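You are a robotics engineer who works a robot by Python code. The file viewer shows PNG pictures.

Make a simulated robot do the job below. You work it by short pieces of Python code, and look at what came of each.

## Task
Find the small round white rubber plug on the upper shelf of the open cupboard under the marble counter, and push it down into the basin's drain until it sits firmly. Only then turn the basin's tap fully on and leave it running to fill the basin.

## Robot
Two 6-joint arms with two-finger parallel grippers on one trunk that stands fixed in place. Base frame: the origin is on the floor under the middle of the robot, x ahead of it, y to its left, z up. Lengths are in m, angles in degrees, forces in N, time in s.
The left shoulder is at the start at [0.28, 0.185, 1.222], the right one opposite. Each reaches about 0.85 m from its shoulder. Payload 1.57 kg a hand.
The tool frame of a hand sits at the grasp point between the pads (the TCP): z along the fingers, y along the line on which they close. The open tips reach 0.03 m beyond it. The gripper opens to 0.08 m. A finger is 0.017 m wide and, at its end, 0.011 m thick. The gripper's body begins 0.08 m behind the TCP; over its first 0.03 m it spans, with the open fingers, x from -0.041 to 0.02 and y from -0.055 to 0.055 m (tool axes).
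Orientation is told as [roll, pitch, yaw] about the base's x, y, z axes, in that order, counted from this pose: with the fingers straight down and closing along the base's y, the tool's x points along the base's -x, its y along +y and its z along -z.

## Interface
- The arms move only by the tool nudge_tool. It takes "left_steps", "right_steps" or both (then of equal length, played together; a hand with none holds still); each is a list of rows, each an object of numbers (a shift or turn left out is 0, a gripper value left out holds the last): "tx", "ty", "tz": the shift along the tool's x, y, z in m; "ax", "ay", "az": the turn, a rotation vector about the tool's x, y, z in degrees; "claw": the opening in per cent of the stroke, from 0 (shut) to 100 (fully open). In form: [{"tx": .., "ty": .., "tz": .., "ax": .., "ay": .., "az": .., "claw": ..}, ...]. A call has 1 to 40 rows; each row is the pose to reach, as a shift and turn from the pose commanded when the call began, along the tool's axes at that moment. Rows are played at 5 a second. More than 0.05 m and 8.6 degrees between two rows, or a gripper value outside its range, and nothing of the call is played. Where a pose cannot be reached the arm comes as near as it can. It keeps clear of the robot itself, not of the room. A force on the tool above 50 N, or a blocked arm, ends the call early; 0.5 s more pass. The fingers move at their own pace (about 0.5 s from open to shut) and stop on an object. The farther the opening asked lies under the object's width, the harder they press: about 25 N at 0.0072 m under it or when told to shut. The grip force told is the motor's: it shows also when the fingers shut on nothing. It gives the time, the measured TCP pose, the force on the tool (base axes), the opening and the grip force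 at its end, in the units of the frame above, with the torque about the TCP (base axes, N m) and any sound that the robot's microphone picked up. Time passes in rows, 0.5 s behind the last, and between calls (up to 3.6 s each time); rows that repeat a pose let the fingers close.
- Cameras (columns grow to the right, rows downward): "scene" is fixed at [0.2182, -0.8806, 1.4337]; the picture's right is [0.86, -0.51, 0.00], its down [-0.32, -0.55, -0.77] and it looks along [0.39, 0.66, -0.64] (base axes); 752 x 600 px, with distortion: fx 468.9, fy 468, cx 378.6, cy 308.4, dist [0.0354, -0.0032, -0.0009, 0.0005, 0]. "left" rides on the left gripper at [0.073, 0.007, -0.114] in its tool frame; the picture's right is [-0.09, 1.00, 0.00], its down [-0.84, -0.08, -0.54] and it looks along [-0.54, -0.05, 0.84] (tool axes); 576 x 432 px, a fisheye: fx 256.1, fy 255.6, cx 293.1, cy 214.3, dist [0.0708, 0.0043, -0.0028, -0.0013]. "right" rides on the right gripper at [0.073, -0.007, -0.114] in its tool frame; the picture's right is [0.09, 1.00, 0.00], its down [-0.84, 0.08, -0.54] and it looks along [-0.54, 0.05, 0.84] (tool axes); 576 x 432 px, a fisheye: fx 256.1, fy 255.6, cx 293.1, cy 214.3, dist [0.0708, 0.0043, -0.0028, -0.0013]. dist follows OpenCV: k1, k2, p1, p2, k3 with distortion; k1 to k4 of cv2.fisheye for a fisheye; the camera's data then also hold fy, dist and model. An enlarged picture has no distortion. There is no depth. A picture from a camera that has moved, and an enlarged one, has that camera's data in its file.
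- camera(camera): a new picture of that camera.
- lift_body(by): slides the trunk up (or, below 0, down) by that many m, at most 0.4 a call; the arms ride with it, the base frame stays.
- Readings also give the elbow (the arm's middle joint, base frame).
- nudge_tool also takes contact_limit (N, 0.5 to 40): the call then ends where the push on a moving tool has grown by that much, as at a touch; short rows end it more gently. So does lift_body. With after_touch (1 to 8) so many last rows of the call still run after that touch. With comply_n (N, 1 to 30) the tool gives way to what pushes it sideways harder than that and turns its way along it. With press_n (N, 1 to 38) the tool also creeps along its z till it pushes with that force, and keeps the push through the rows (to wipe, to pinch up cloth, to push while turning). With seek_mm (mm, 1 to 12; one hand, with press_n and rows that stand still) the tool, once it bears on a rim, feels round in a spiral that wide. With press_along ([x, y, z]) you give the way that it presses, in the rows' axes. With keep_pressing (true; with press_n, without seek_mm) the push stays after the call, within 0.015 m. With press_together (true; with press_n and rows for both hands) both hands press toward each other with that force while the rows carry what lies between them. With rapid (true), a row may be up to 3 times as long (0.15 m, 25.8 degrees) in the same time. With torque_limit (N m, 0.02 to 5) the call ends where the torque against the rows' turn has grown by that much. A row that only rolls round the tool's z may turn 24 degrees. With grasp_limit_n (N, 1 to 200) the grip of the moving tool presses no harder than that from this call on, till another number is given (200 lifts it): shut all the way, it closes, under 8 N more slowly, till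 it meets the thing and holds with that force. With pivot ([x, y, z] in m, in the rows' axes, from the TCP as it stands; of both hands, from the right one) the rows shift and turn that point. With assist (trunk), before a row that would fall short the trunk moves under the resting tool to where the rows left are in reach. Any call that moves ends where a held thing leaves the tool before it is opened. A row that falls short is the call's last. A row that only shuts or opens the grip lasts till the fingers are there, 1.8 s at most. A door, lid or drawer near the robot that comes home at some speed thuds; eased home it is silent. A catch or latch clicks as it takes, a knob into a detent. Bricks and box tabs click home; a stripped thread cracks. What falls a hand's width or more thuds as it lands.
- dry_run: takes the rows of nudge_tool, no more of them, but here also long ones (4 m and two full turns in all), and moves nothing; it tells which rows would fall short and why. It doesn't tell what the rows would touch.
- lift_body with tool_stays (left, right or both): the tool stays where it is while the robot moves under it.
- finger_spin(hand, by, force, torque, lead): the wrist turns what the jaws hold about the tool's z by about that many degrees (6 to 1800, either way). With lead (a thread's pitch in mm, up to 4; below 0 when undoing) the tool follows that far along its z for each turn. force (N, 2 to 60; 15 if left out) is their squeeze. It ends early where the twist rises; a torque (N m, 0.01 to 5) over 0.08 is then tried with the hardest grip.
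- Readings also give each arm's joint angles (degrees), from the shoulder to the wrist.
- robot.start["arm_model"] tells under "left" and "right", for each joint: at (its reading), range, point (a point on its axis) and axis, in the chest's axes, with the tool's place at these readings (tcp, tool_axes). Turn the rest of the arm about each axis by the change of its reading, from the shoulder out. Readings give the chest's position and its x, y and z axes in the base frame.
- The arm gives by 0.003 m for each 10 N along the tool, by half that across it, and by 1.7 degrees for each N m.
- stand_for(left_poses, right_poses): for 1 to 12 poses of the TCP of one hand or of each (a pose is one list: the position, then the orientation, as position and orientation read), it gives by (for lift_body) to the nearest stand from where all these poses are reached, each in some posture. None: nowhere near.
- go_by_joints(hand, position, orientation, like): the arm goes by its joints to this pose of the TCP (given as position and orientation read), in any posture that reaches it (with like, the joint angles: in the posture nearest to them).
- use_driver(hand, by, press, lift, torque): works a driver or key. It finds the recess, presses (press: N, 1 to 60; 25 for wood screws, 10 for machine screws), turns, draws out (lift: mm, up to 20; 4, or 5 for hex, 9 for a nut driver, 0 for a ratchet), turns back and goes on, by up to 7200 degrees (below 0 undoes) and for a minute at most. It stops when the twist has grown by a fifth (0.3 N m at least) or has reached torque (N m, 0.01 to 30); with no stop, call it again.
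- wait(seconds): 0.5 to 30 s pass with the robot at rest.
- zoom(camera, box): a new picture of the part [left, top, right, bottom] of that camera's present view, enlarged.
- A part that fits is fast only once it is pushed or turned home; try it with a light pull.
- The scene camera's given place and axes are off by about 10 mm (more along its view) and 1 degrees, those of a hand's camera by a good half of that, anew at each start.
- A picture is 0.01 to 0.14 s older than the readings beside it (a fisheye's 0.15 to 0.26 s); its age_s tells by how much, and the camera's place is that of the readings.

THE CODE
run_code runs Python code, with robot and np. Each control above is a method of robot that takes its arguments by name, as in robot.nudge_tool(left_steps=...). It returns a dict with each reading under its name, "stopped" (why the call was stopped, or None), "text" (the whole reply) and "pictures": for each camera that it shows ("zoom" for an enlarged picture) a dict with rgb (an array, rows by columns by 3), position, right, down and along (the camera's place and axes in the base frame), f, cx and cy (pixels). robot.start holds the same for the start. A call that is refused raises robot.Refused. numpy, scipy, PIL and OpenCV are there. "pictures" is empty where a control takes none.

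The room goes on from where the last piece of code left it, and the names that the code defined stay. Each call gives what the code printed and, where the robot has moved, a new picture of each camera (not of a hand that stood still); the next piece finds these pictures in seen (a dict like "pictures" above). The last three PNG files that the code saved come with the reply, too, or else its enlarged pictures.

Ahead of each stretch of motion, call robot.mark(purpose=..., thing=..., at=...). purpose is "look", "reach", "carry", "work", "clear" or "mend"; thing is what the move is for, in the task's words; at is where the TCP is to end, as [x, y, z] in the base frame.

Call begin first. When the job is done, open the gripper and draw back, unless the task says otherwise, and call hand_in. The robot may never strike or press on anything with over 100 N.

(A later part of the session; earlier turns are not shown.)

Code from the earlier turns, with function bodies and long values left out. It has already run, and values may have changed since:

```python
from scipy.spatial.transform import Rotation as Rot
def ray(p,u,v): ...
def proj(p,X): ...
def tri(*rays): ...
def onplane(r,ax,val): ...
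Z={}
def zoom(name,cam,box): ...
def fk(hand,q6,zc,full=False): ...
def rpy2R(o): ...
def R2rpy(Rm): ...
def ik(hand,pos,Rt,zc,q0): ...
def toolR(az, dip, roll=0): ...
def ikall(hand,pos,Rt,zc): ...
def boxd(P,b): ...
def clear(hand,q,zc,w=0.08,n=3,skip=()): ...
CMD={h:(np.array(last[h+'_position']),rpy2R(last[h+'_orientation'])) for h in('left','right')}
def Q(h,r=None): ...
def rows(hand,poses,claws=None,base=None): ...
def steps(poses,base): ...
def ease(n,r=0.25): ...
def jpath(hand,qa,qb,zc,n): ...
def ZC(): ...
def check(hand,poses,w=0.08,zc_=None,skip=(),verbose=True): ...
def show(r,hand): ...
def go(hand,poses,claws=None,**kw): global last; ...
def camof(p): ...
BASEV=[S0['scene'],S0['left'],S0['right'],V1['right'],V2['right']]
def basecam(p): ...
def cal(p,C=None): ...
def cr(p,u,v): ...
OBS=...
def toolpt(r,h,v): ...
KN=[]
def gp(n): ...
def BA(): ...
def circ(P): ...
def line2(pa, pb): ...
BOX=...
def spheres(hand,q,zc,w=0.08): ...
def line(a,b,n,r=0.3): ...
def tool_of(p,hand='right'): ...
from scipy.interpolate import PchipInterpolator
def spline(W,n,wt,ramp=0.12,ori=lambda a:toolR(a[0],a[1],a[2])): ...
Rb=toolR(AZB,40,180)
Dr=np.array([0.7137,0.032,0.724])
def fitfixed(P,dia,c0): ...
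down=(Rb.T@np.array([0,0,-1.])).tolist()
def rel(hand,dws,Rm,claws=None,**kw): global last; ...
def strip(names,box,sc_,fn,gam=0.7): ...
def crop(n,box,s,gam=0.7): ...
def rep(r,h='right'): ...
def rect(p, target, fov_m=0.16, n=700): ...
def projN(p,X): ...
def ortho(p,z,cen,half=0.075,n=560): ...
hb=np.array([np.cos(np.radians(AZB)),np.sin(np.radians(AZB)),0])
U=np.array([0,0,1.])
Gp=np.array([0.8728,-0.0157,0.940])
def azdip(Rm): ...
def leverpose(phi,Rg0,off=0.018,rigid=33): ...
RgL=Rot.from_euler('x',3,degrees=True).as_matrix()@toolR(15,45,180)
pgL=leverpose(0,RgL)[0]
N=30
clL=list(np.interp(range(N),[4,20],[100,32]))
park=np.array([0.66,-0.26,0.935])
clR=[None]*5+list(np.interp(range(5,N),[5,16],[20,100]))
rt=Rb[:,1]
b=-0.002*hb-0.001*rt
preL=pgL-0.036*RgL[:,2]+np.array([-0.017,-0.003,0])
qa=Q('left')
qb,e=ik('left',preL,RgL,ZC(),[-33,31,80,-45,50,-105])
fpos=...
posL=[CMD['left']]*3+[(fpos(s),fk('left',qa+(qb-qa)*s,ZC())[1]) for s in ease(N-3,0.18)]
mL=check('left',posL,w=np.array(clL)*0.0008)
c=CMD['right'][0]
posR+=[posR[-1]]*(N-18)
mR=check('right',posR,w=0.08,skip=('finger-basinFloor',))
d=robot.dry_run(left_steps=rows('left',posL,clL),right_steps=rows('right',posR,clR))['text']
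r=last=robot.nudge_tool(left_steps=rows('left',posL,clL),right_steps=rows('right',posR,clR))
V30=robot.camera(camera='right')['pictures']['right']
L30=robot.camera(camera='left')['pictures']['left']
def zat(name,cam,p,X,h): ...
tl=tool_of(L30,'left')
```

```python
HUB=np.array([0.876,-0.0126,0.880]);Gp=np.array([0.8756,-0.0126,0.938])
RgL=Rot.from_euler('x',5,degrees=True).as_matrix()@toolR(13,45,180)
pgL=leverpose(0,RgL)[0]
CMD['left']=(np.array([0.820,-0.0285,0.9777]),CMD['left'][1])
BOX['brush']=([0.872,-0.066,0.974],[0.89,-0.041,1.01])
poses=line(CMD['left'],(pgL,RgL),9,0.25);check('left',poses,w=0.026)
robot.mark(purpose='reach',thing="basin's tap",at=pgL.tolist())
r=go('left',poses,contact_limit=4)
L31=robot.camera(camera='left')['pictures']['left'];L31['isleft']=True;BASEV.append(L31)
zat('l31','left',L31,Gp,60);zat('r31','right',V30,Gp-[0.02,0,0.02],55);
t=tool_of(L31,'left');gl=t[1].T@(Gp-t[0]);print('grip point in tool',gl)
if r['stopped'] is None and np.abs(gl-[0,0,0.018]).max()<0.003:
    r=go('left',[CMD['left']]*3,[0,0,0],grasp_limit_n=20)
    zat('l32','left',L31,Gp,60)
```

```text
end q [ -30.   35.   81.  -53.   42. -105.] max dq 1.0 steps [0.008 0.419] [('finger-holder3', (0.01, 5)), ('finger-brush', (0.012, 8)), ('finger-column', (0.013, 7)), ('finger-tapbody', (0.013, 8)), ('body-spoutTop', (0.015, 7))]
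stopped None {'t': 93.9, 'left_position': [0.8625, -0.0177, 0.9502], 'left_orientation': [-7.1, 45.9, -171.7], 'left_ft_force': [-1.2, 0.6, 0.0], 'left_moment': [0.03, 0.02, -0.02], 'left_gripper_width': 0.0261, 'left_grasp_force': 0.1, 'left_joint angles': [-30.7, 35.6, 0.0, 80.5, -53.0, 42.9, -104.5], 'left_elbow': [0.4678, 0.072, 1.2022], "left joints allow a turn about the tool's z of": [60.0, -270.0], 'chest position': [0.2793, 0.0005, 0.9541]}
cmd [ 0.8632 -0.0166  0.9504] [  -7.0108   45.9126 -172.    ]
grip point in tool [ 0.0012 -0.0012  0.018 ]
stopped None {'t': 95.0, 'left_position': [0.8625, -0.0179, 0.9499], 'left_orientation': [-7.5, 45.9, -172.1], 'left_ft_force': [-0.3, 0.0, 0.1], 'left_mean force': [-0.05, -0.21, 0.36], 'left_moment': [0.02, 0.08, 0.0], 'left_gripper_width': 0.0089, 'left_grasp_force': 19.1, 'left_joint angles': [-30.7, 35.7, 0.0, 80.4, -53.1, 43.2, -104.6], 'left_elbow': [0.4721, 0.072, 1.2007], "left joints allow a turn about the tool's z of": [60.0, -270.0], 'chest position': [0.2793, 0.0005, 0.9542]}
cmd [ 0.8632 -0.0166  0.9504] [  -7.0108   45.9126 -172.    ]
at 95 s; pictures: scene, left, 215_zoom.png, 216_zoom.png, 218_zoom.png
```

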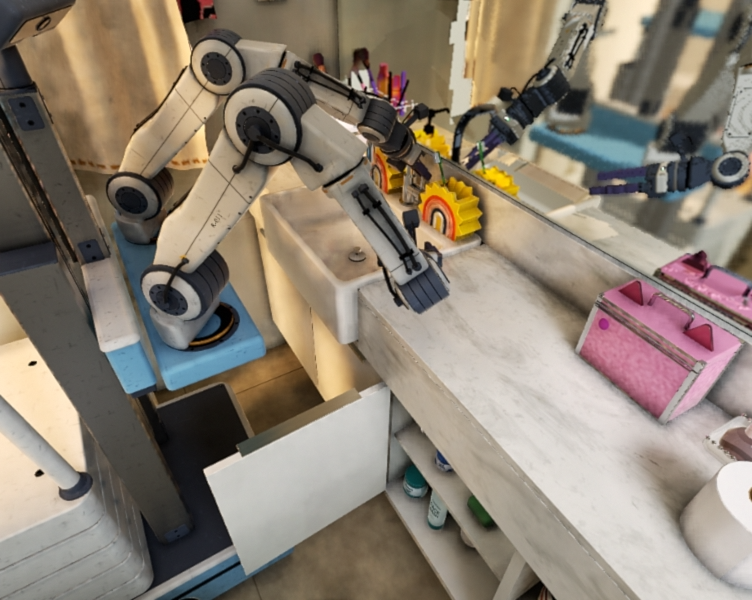

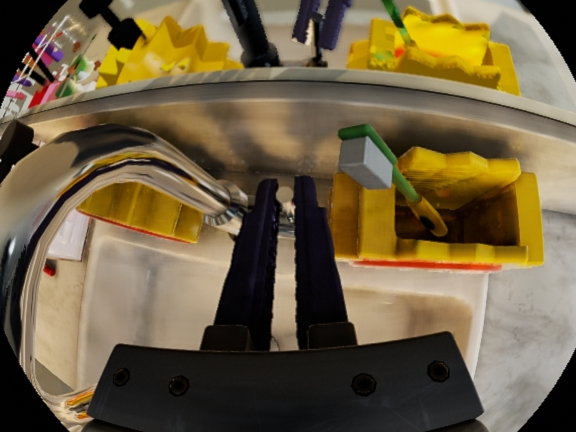

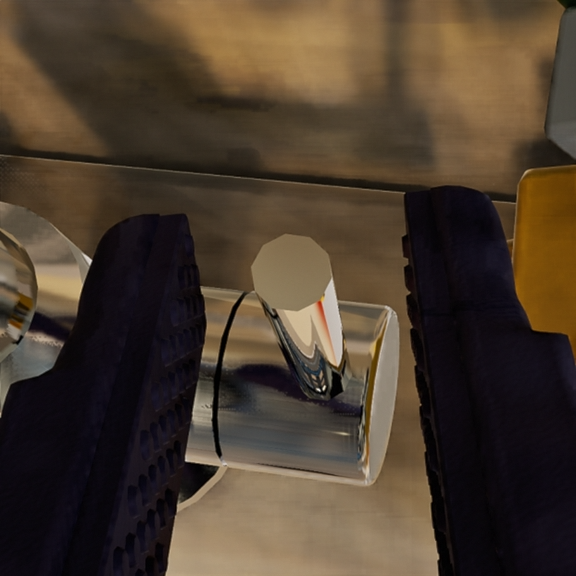

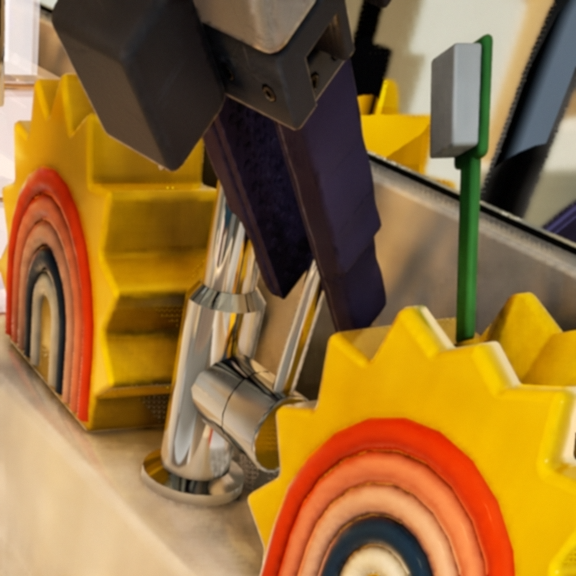

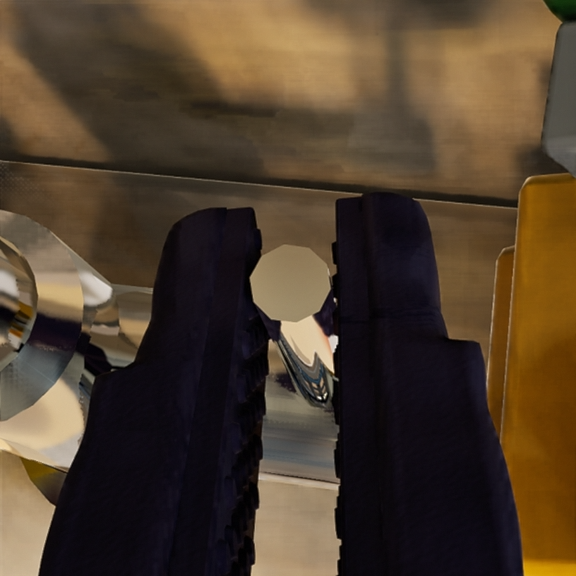

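```python
phis=[1.5,4,7,10,13,16,19,22,25,28,31,34]
poses=[leverpose(p,RgL) for p in phis];check('left',poses,w=0.01)
robot.mark(purpose='work',thing="basin's tap",at=poses[-1][0].tolist())
r=go('left',poses,contact_limit=10);rep(r,'left')
L33=robot.camera(camera='left')['pictures']['left'];L33['isleft']=True;BASEV.append(L33)
zoom('l33','left',[226,135,346,255]);zat('r33','right',V30,Gp-[0.04,0,0.03],65);
```

```text
end q [ -37.   35.  109. -116.   55.  -30.] max dq 8.6 steps [0.004 2.988] [('body-spoutTip', (0.014, 6)), ('body-spoutTop', (0.015, 0)), ('finger-brush', (0.015, 0)), ('finger-holder3', (0.015, 6)), ('finger-tapbody', (0.017, 6))]
stopped None {'t': 97.9, 'left_position': [0.8271, -0.0185, 0.932], 'left_orientation': [11.1, 75.6, -155.6], 'left_ft_force': [3.9, -1.3, 2.2], 'left_moment': [0.23, -0.23, 0.09], 'left_gripper_width': 0.009, 'left_grasp_force': 19.1, 'left_joint angles': [-36.9, 35.2, 0.0, 108.7, -116.0, 55.5, -30.2], 'left_elbow': [0.454, 0.0534, 1.2054], "left joints allow a turn about the tool's z of": [140.0, -200.0], 'chest position': [0.2793, 0.0005, 0.9541]}
cmd [ 0.8263 -0.0164  0.9324] [  12.259    74.8793 -154.6005]
None [0.8271, -0.0185, 0.932] [11.1, 75.6, -155.6] [3.9, -1.3, 2.2] None [0.23, -0.23, 0.09] 0.009 []
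at 98 s; pictures: scene, left, 222_zoom.png, 223_zoom.png
```

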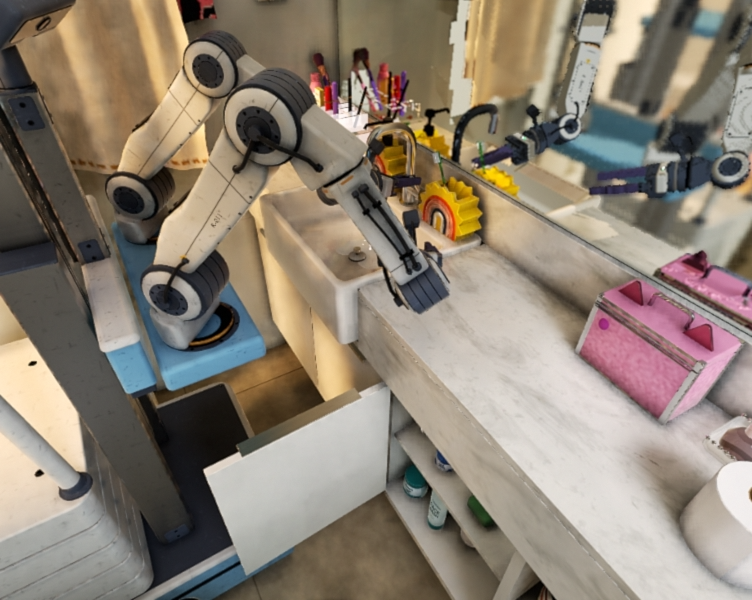

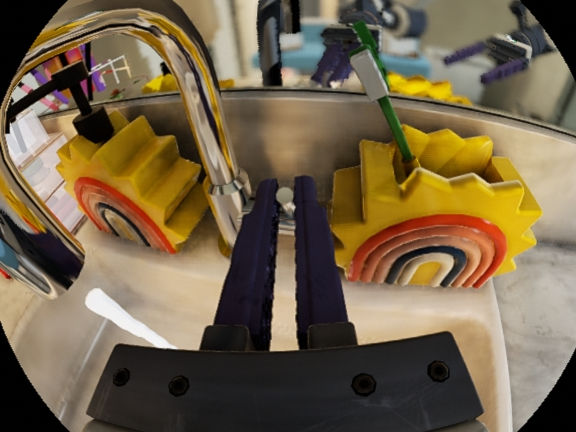

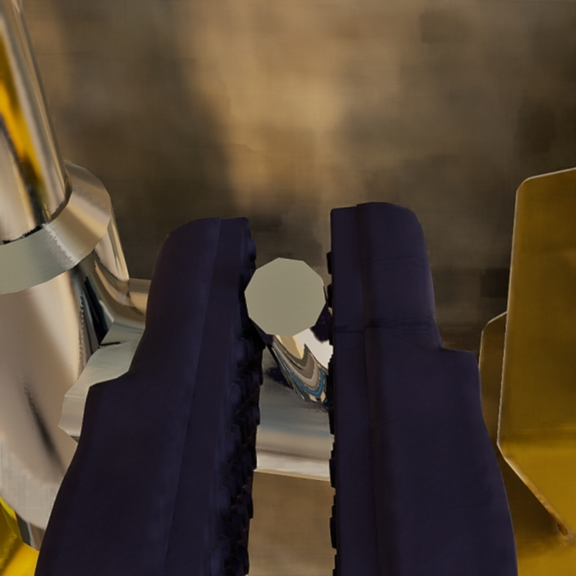

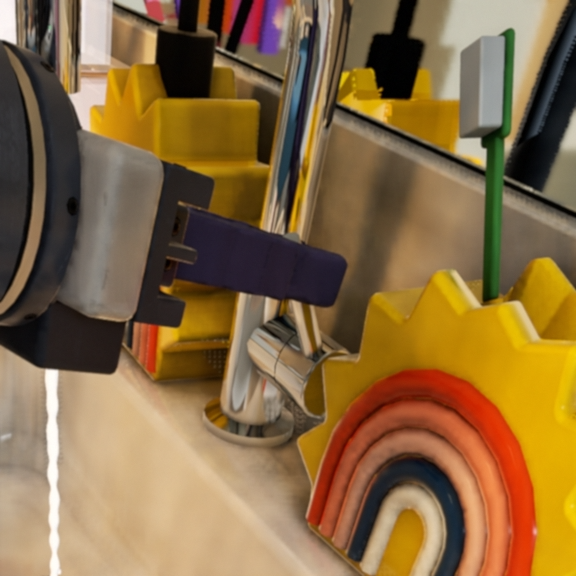

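```python
phis=list(np.arange(37,101,3.0))
poses=[leverpose(p,RgL) for p in phis];check('left',poses,w=0.01)
robot.mark(purpose='work',thing="basin's tap",at=leverpose(90,RgL)[0].tolist())
r=go('left',poses,contact_limit=11);rep(r,'left')
def leverstate(r):
    p=np.array(r['left_position']);Rm=rpy2R(r['left_orientation']);g=p+0.018*Rm[:,2]-HUB
    F=np.array(r['left_ft_force']);M=np.array(r['left_moment'])+np.cross(p-HUB,F)
    print('phi',np.degrees(np.arctan2(-g[0],g[2])).round(1),'radius',np.hypot(g[0],g[2]).round(4),'hub torque',M.round(2))
leverstate(r)
L34=robot.camera(camera='left')['pictures']['left'];L34['isleft']=True;BASEV.append(L34)
zoom('l34','left',[216,105,356,245]);zat('r34','right',V30,Gp-[0.04,0,0.05],65);
```

```text
end q [ -33.   40.  123. -144.   64.    3.] max dq 2.9 steps [0.003 1.272] [('finger-holder2', (0.009, 5)), ('finger-basinB', (0.012, 21)), ('body-spoutTip', (0.014, 0)), ('finger-holder3', (0.018, 0)), ('finger-tapbody', (0.019, 0))]
stopped stopped in row 16 (left hand): the force on the tool changed by as much as was asked; the commanded pose now lies on the row's line, as far along as the tool got {'t': 101.7, 'left_position': [0.8048, -0.0174, 0.9022], 'left_orientation': [45.1, 73.7, -126.8], 'left_ft_force': [0.0, -0.6, 0.8], 'left_moment': [0.14, 0.05, 0.33], 'left_gripper_width': 0.0091, 'left_grasp_force': 19.3, 'left_joint angles': [-36.9, 37.0, 0.0, 118.0, -129.4, 61.4, -7.9], 'left_elbow': [0.4611, 0.0469, 1.1981], "left joints allow a turn about the tool's z of": [160.0, -180.0], 'chest position': [0.2792, 0.0005, 0.954]}
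cmd [ 0.8048 -0.0174  0.9022] [  45.1   73.7 -126.8]
stopped in row 16 (left hand): the force on the tool changed by as much as was asked; the commanded pose now lies on the row's line, as far along as the tool got [0.8048, -0.0174, 0.9022] [45.1, 73.7, -126.8] [0.0, -0.6, 0.8] None [0.14, 0.05, 0.33] 0.0091 ["stopped in row 16 (left hand): the force on the tool changed by as much as was asked; the commanded pose now lies on the row's line, as far along as the tool got"]
phi 70.9 radius 0.0568 hub torque [0.15 0.11 0.37]
at 102 s; pictures: scene, left, 227_zoom.png, 228_zoom.png
```

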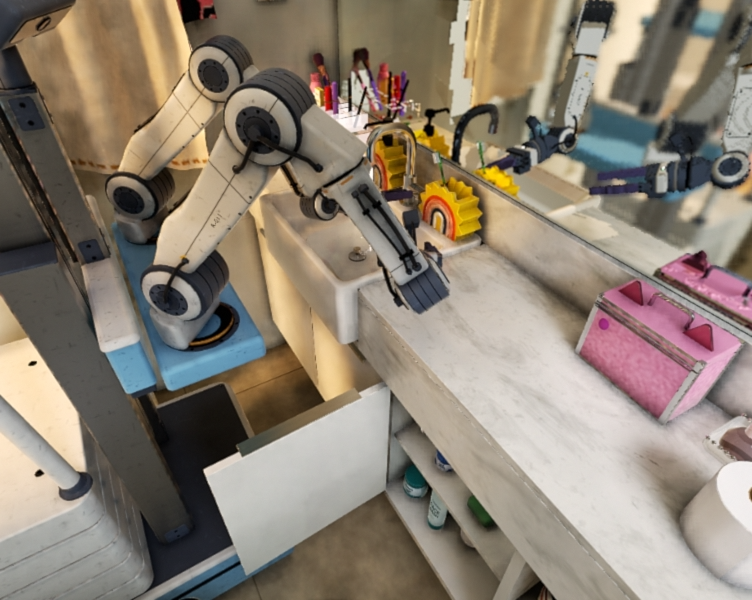

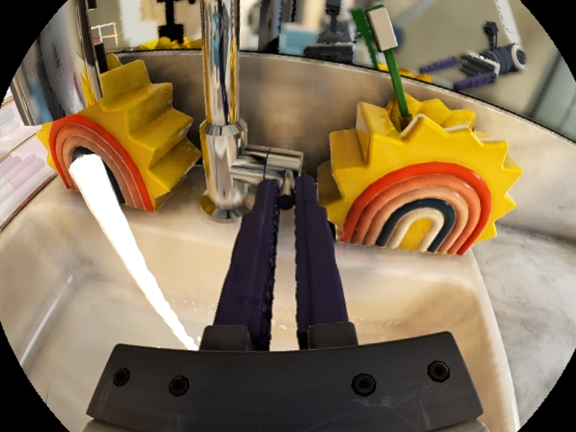

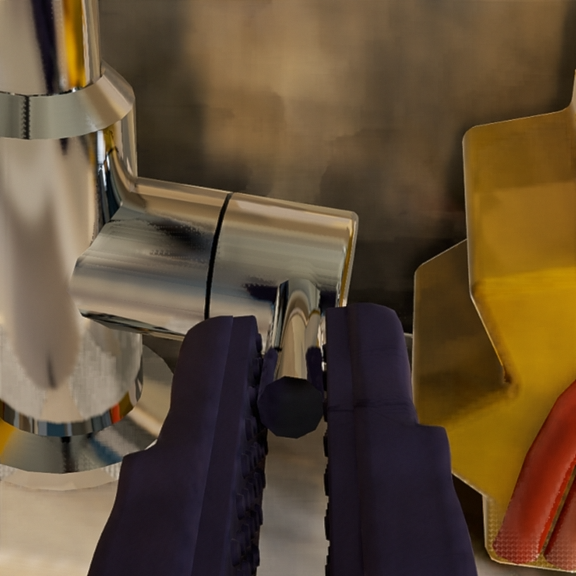

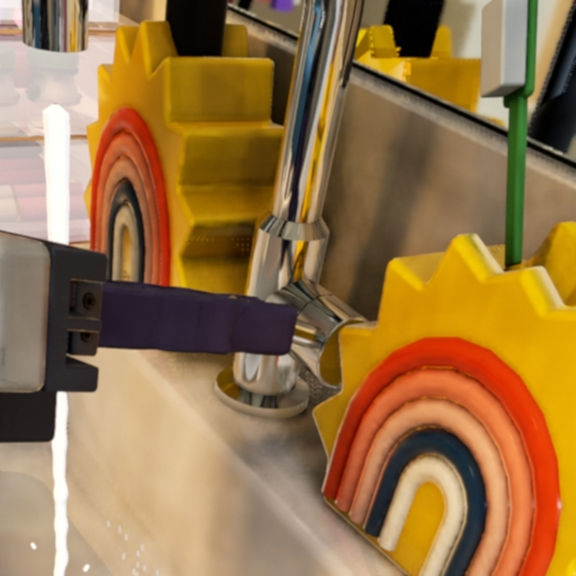

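```python
def rodangle(n,u,v):
    o,d=cr(n,u,v);ph=np.radians(np.arange(0,110,0.1));Pn=np.c_[0.876-0.0678*np.sin(ph),np.full_like(ph,-0.0136),0.88+0.0678*np.cos(ph)]
    e=np.linalg.norm(np.cross(Pn-o,d),axis=1);return np.degrees(ph[e.argmin()]).round(1),e.min().round(4)
print(rodangle('l34',291,407))
tang=np.array([-np.cos(np.radians(72)),0,-np.sin(np.radians(72))]);Rl=CMD['left'][1]
r=rel('left',[0.002*tang,0.004*tang,0.004*tang,0.004*tang],Rl);rep(r,'left');leverstate(r)
L35=robot.camera(camera='left')['pictures']['left'];L35['isleft']=True;BASEV.append(L35)
zoom('l35','left',[216,105,356,245]);zat('r35','right',V30,Gp-[0.04,0,0.05],65);zat('rp2','right',V30,Dr+[0,0,0.01],60);
```

```text
(np.float64(69.2), np.float64(0.0006))
None [0.8048, -0.0175, 0.9021] [45.3, 73.8, -126.3] [2.7, -0.8, 7.1] [2.69, -0.99, 6.42] [0.08, 0.09, 0.38] 0.009 []
phi 70.9 radius 0.0568 hub torque [0.06 0.66 0.45]
at 103 s; pictures: scene, 232_zoom.png, 233_zoom.png, 234_zoom.png
```

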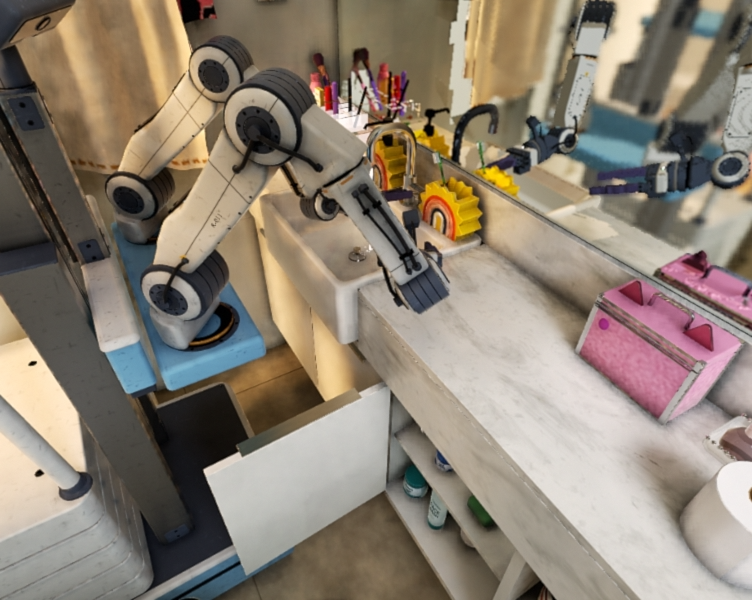

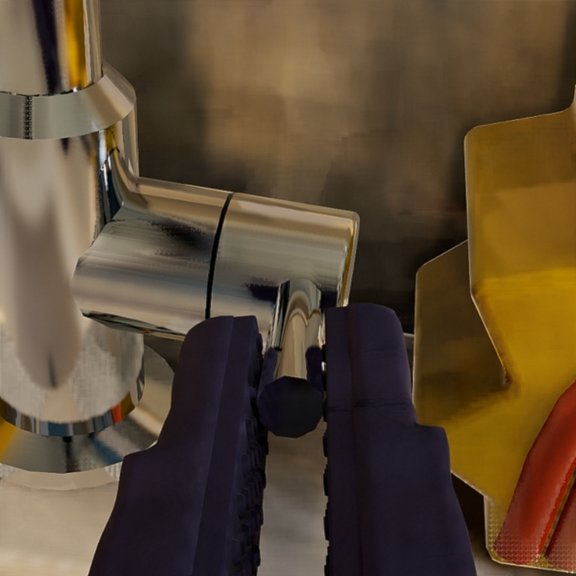

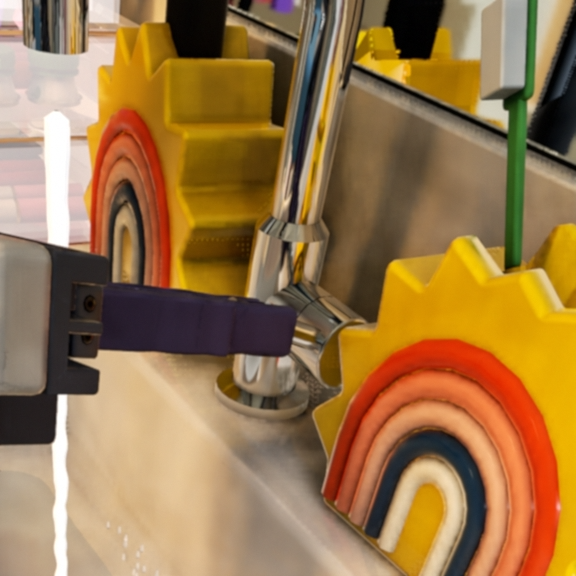

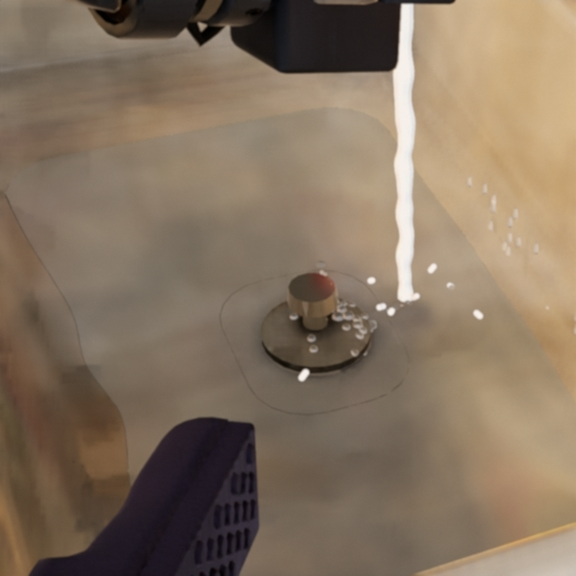

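```python
c=CMD['left'][0]+0.004*tang;CMD['left']=(c,Rl)
endL=np.array([0.65,-0.025,0.995])
f=PchipInterpolator([0,0.25,1],np.array([c,c-0.045*Rl[:,2]+[0,0,0.002],endL]))
poses=[(c,Rl)]*3+[(f(s),Rl) for s in ease(11,0.3)]
cl=[30]*3+list(np.interp(range(11),[5,10],[30,100]))
m=check('left',poses,w=np.array(cl)*0.0008);d=robot.dry_run(left_steps=rows('left',poses,cl))['text'];print(d)
assert m>0.005 and 'every row' in d
robot.mark(purpose='clear',thing="basin's tap",at=endL.tolist())
r=go('left',poses,cl)
L36=robot.camera(camera='left')['pictures']['left'];L36['isleft']=True;BASEV.append(L36)
zat('l36','left',L36,HUB,45);zat('r36','right',V30,Gp-[0.04,0,0.05],65);zat('rp3','right',V30,Dr+[0,0,0.01],100);
```

```text
end q [ -57.   11.  137. -106.   67.  -19.] max dq 4.2 steps [0.025 0.   ] [('finger-holder2', (0.011, 0)), ('finger-holder3', (0.015, 0)), ('finger-tapbody', (0.027, 0)), ('finger-holder', (0.035, 0)), ('finger-column', (0.037, 0))]
every row is in reach
stopped None {'t': 106.9, 'left_position': [0.6473, -0.0257, 0.9948], 'left_orientation': [45.3, 73.9, -127.1], 'left_ft_force': [0.5, -0.3, 0.3], 'left_moment': [-0.03, 0.03, 0.02], 'left_gripper_width': 0.0799, 'left_grasp_force': 0.0, 'left_joint angles': [-57.7, 11.1, 0.0, 137.9, -106.6, 67.2, -18.6], 'left_elbow': [0.3335, 0.1016, 1.2647], "left joints allow a turn about the tool's z of": [150.0, -190.0], 'chest position': [0.2793, 0.0005, 0.9542]}
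cmd [ 0.65  -0.025  0.995] [  45.1   73.7 -126.8]
at 107 s; pictures: scene, left, 239_zoom.png, 240_zoom.png, 241_zoom.png
```

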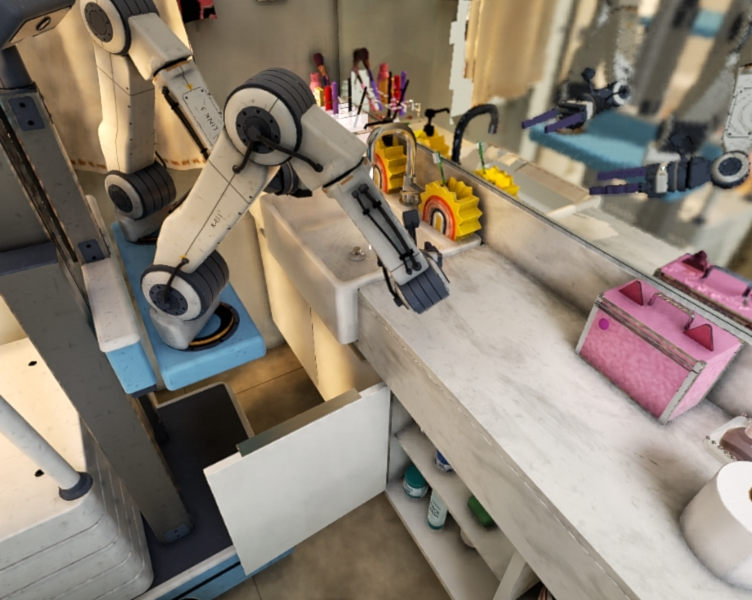

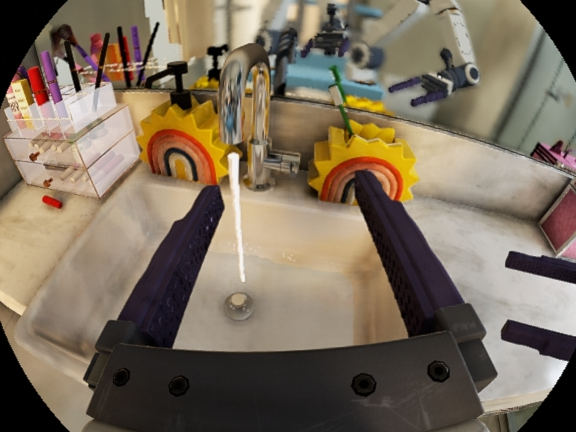

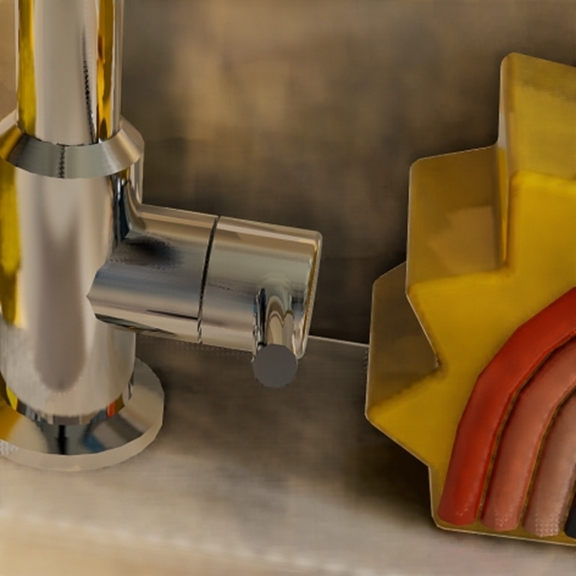

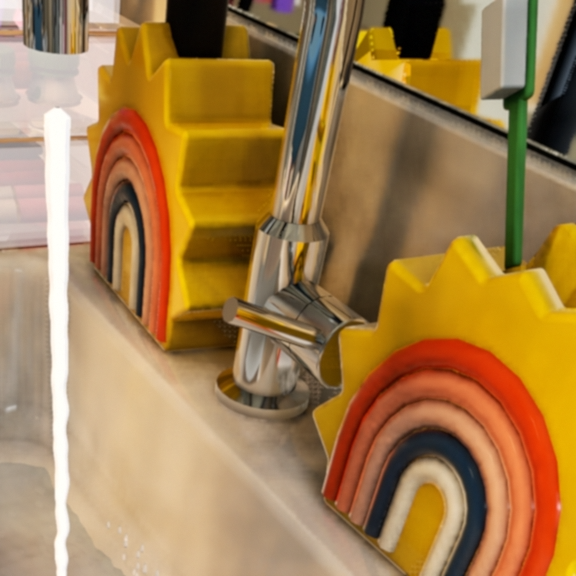

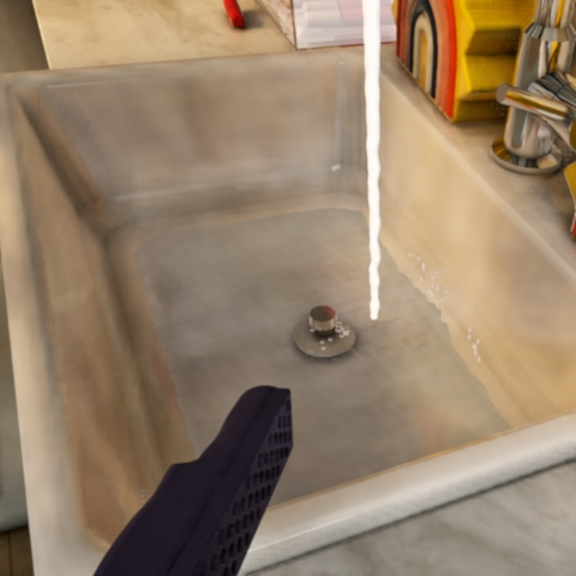

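```python
print(rodangle('l36',275,366),rodangle('r36',231,310))
w=robot.wait(seconds=6);print(w['t'],w['left_mean force'],w['right_mean force'])
zat('l37','left',L36,HUB,45);zat('lp','left',L36,Dr+[0,0,0.005],25);zat('rp4','right',V30,Dr+[0,0,0.01],100);
```

```text
(np.float64(68.5), np.float64(0.0009)) (np.float64(70.0), np.float64(0.0007))
112.9 [-0.06, -0.08, 0.03] [0.04, -0.06, -0.02]
at 113 s; pictures: scene, 244_zoom.png, 245_zoom.png, 246_zoom.png
```

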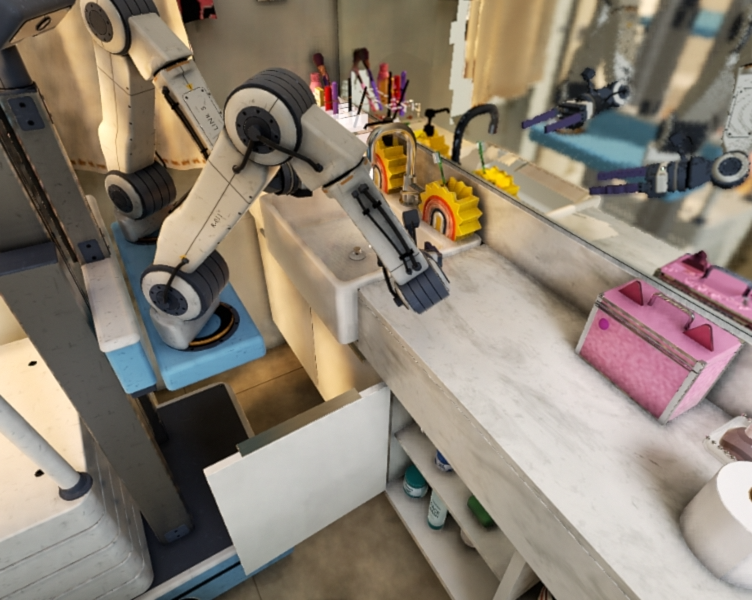

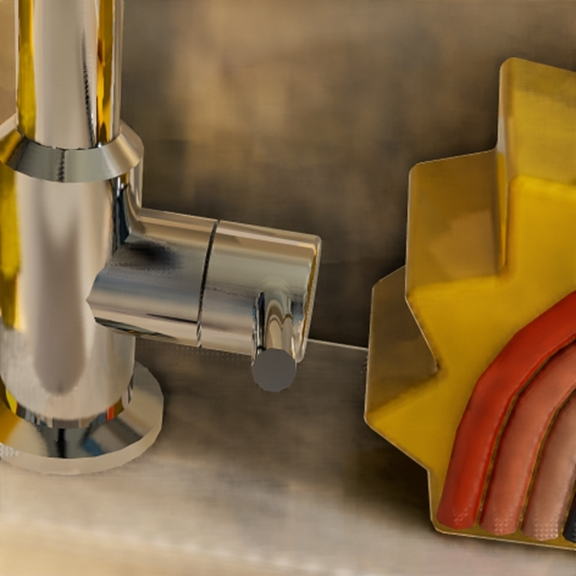

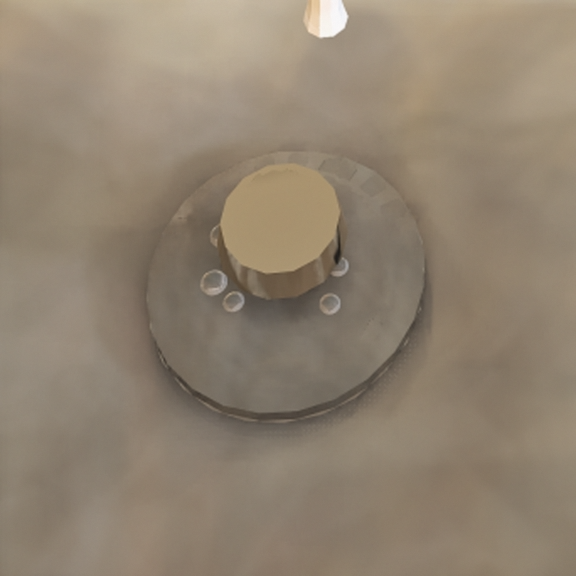

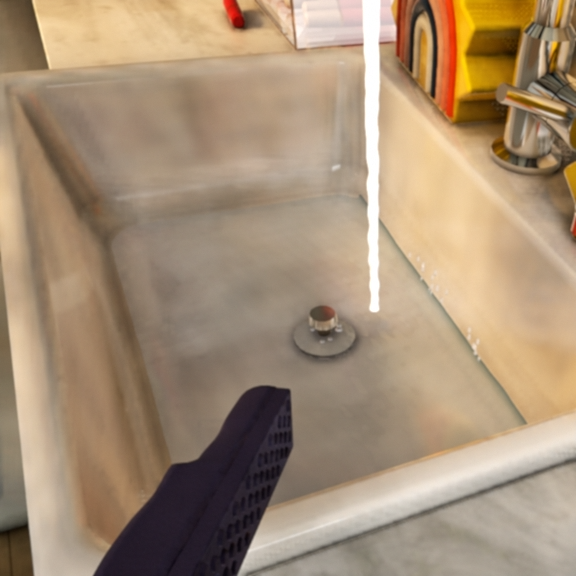

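Request:
hand_in()

```text
Handed in.
```

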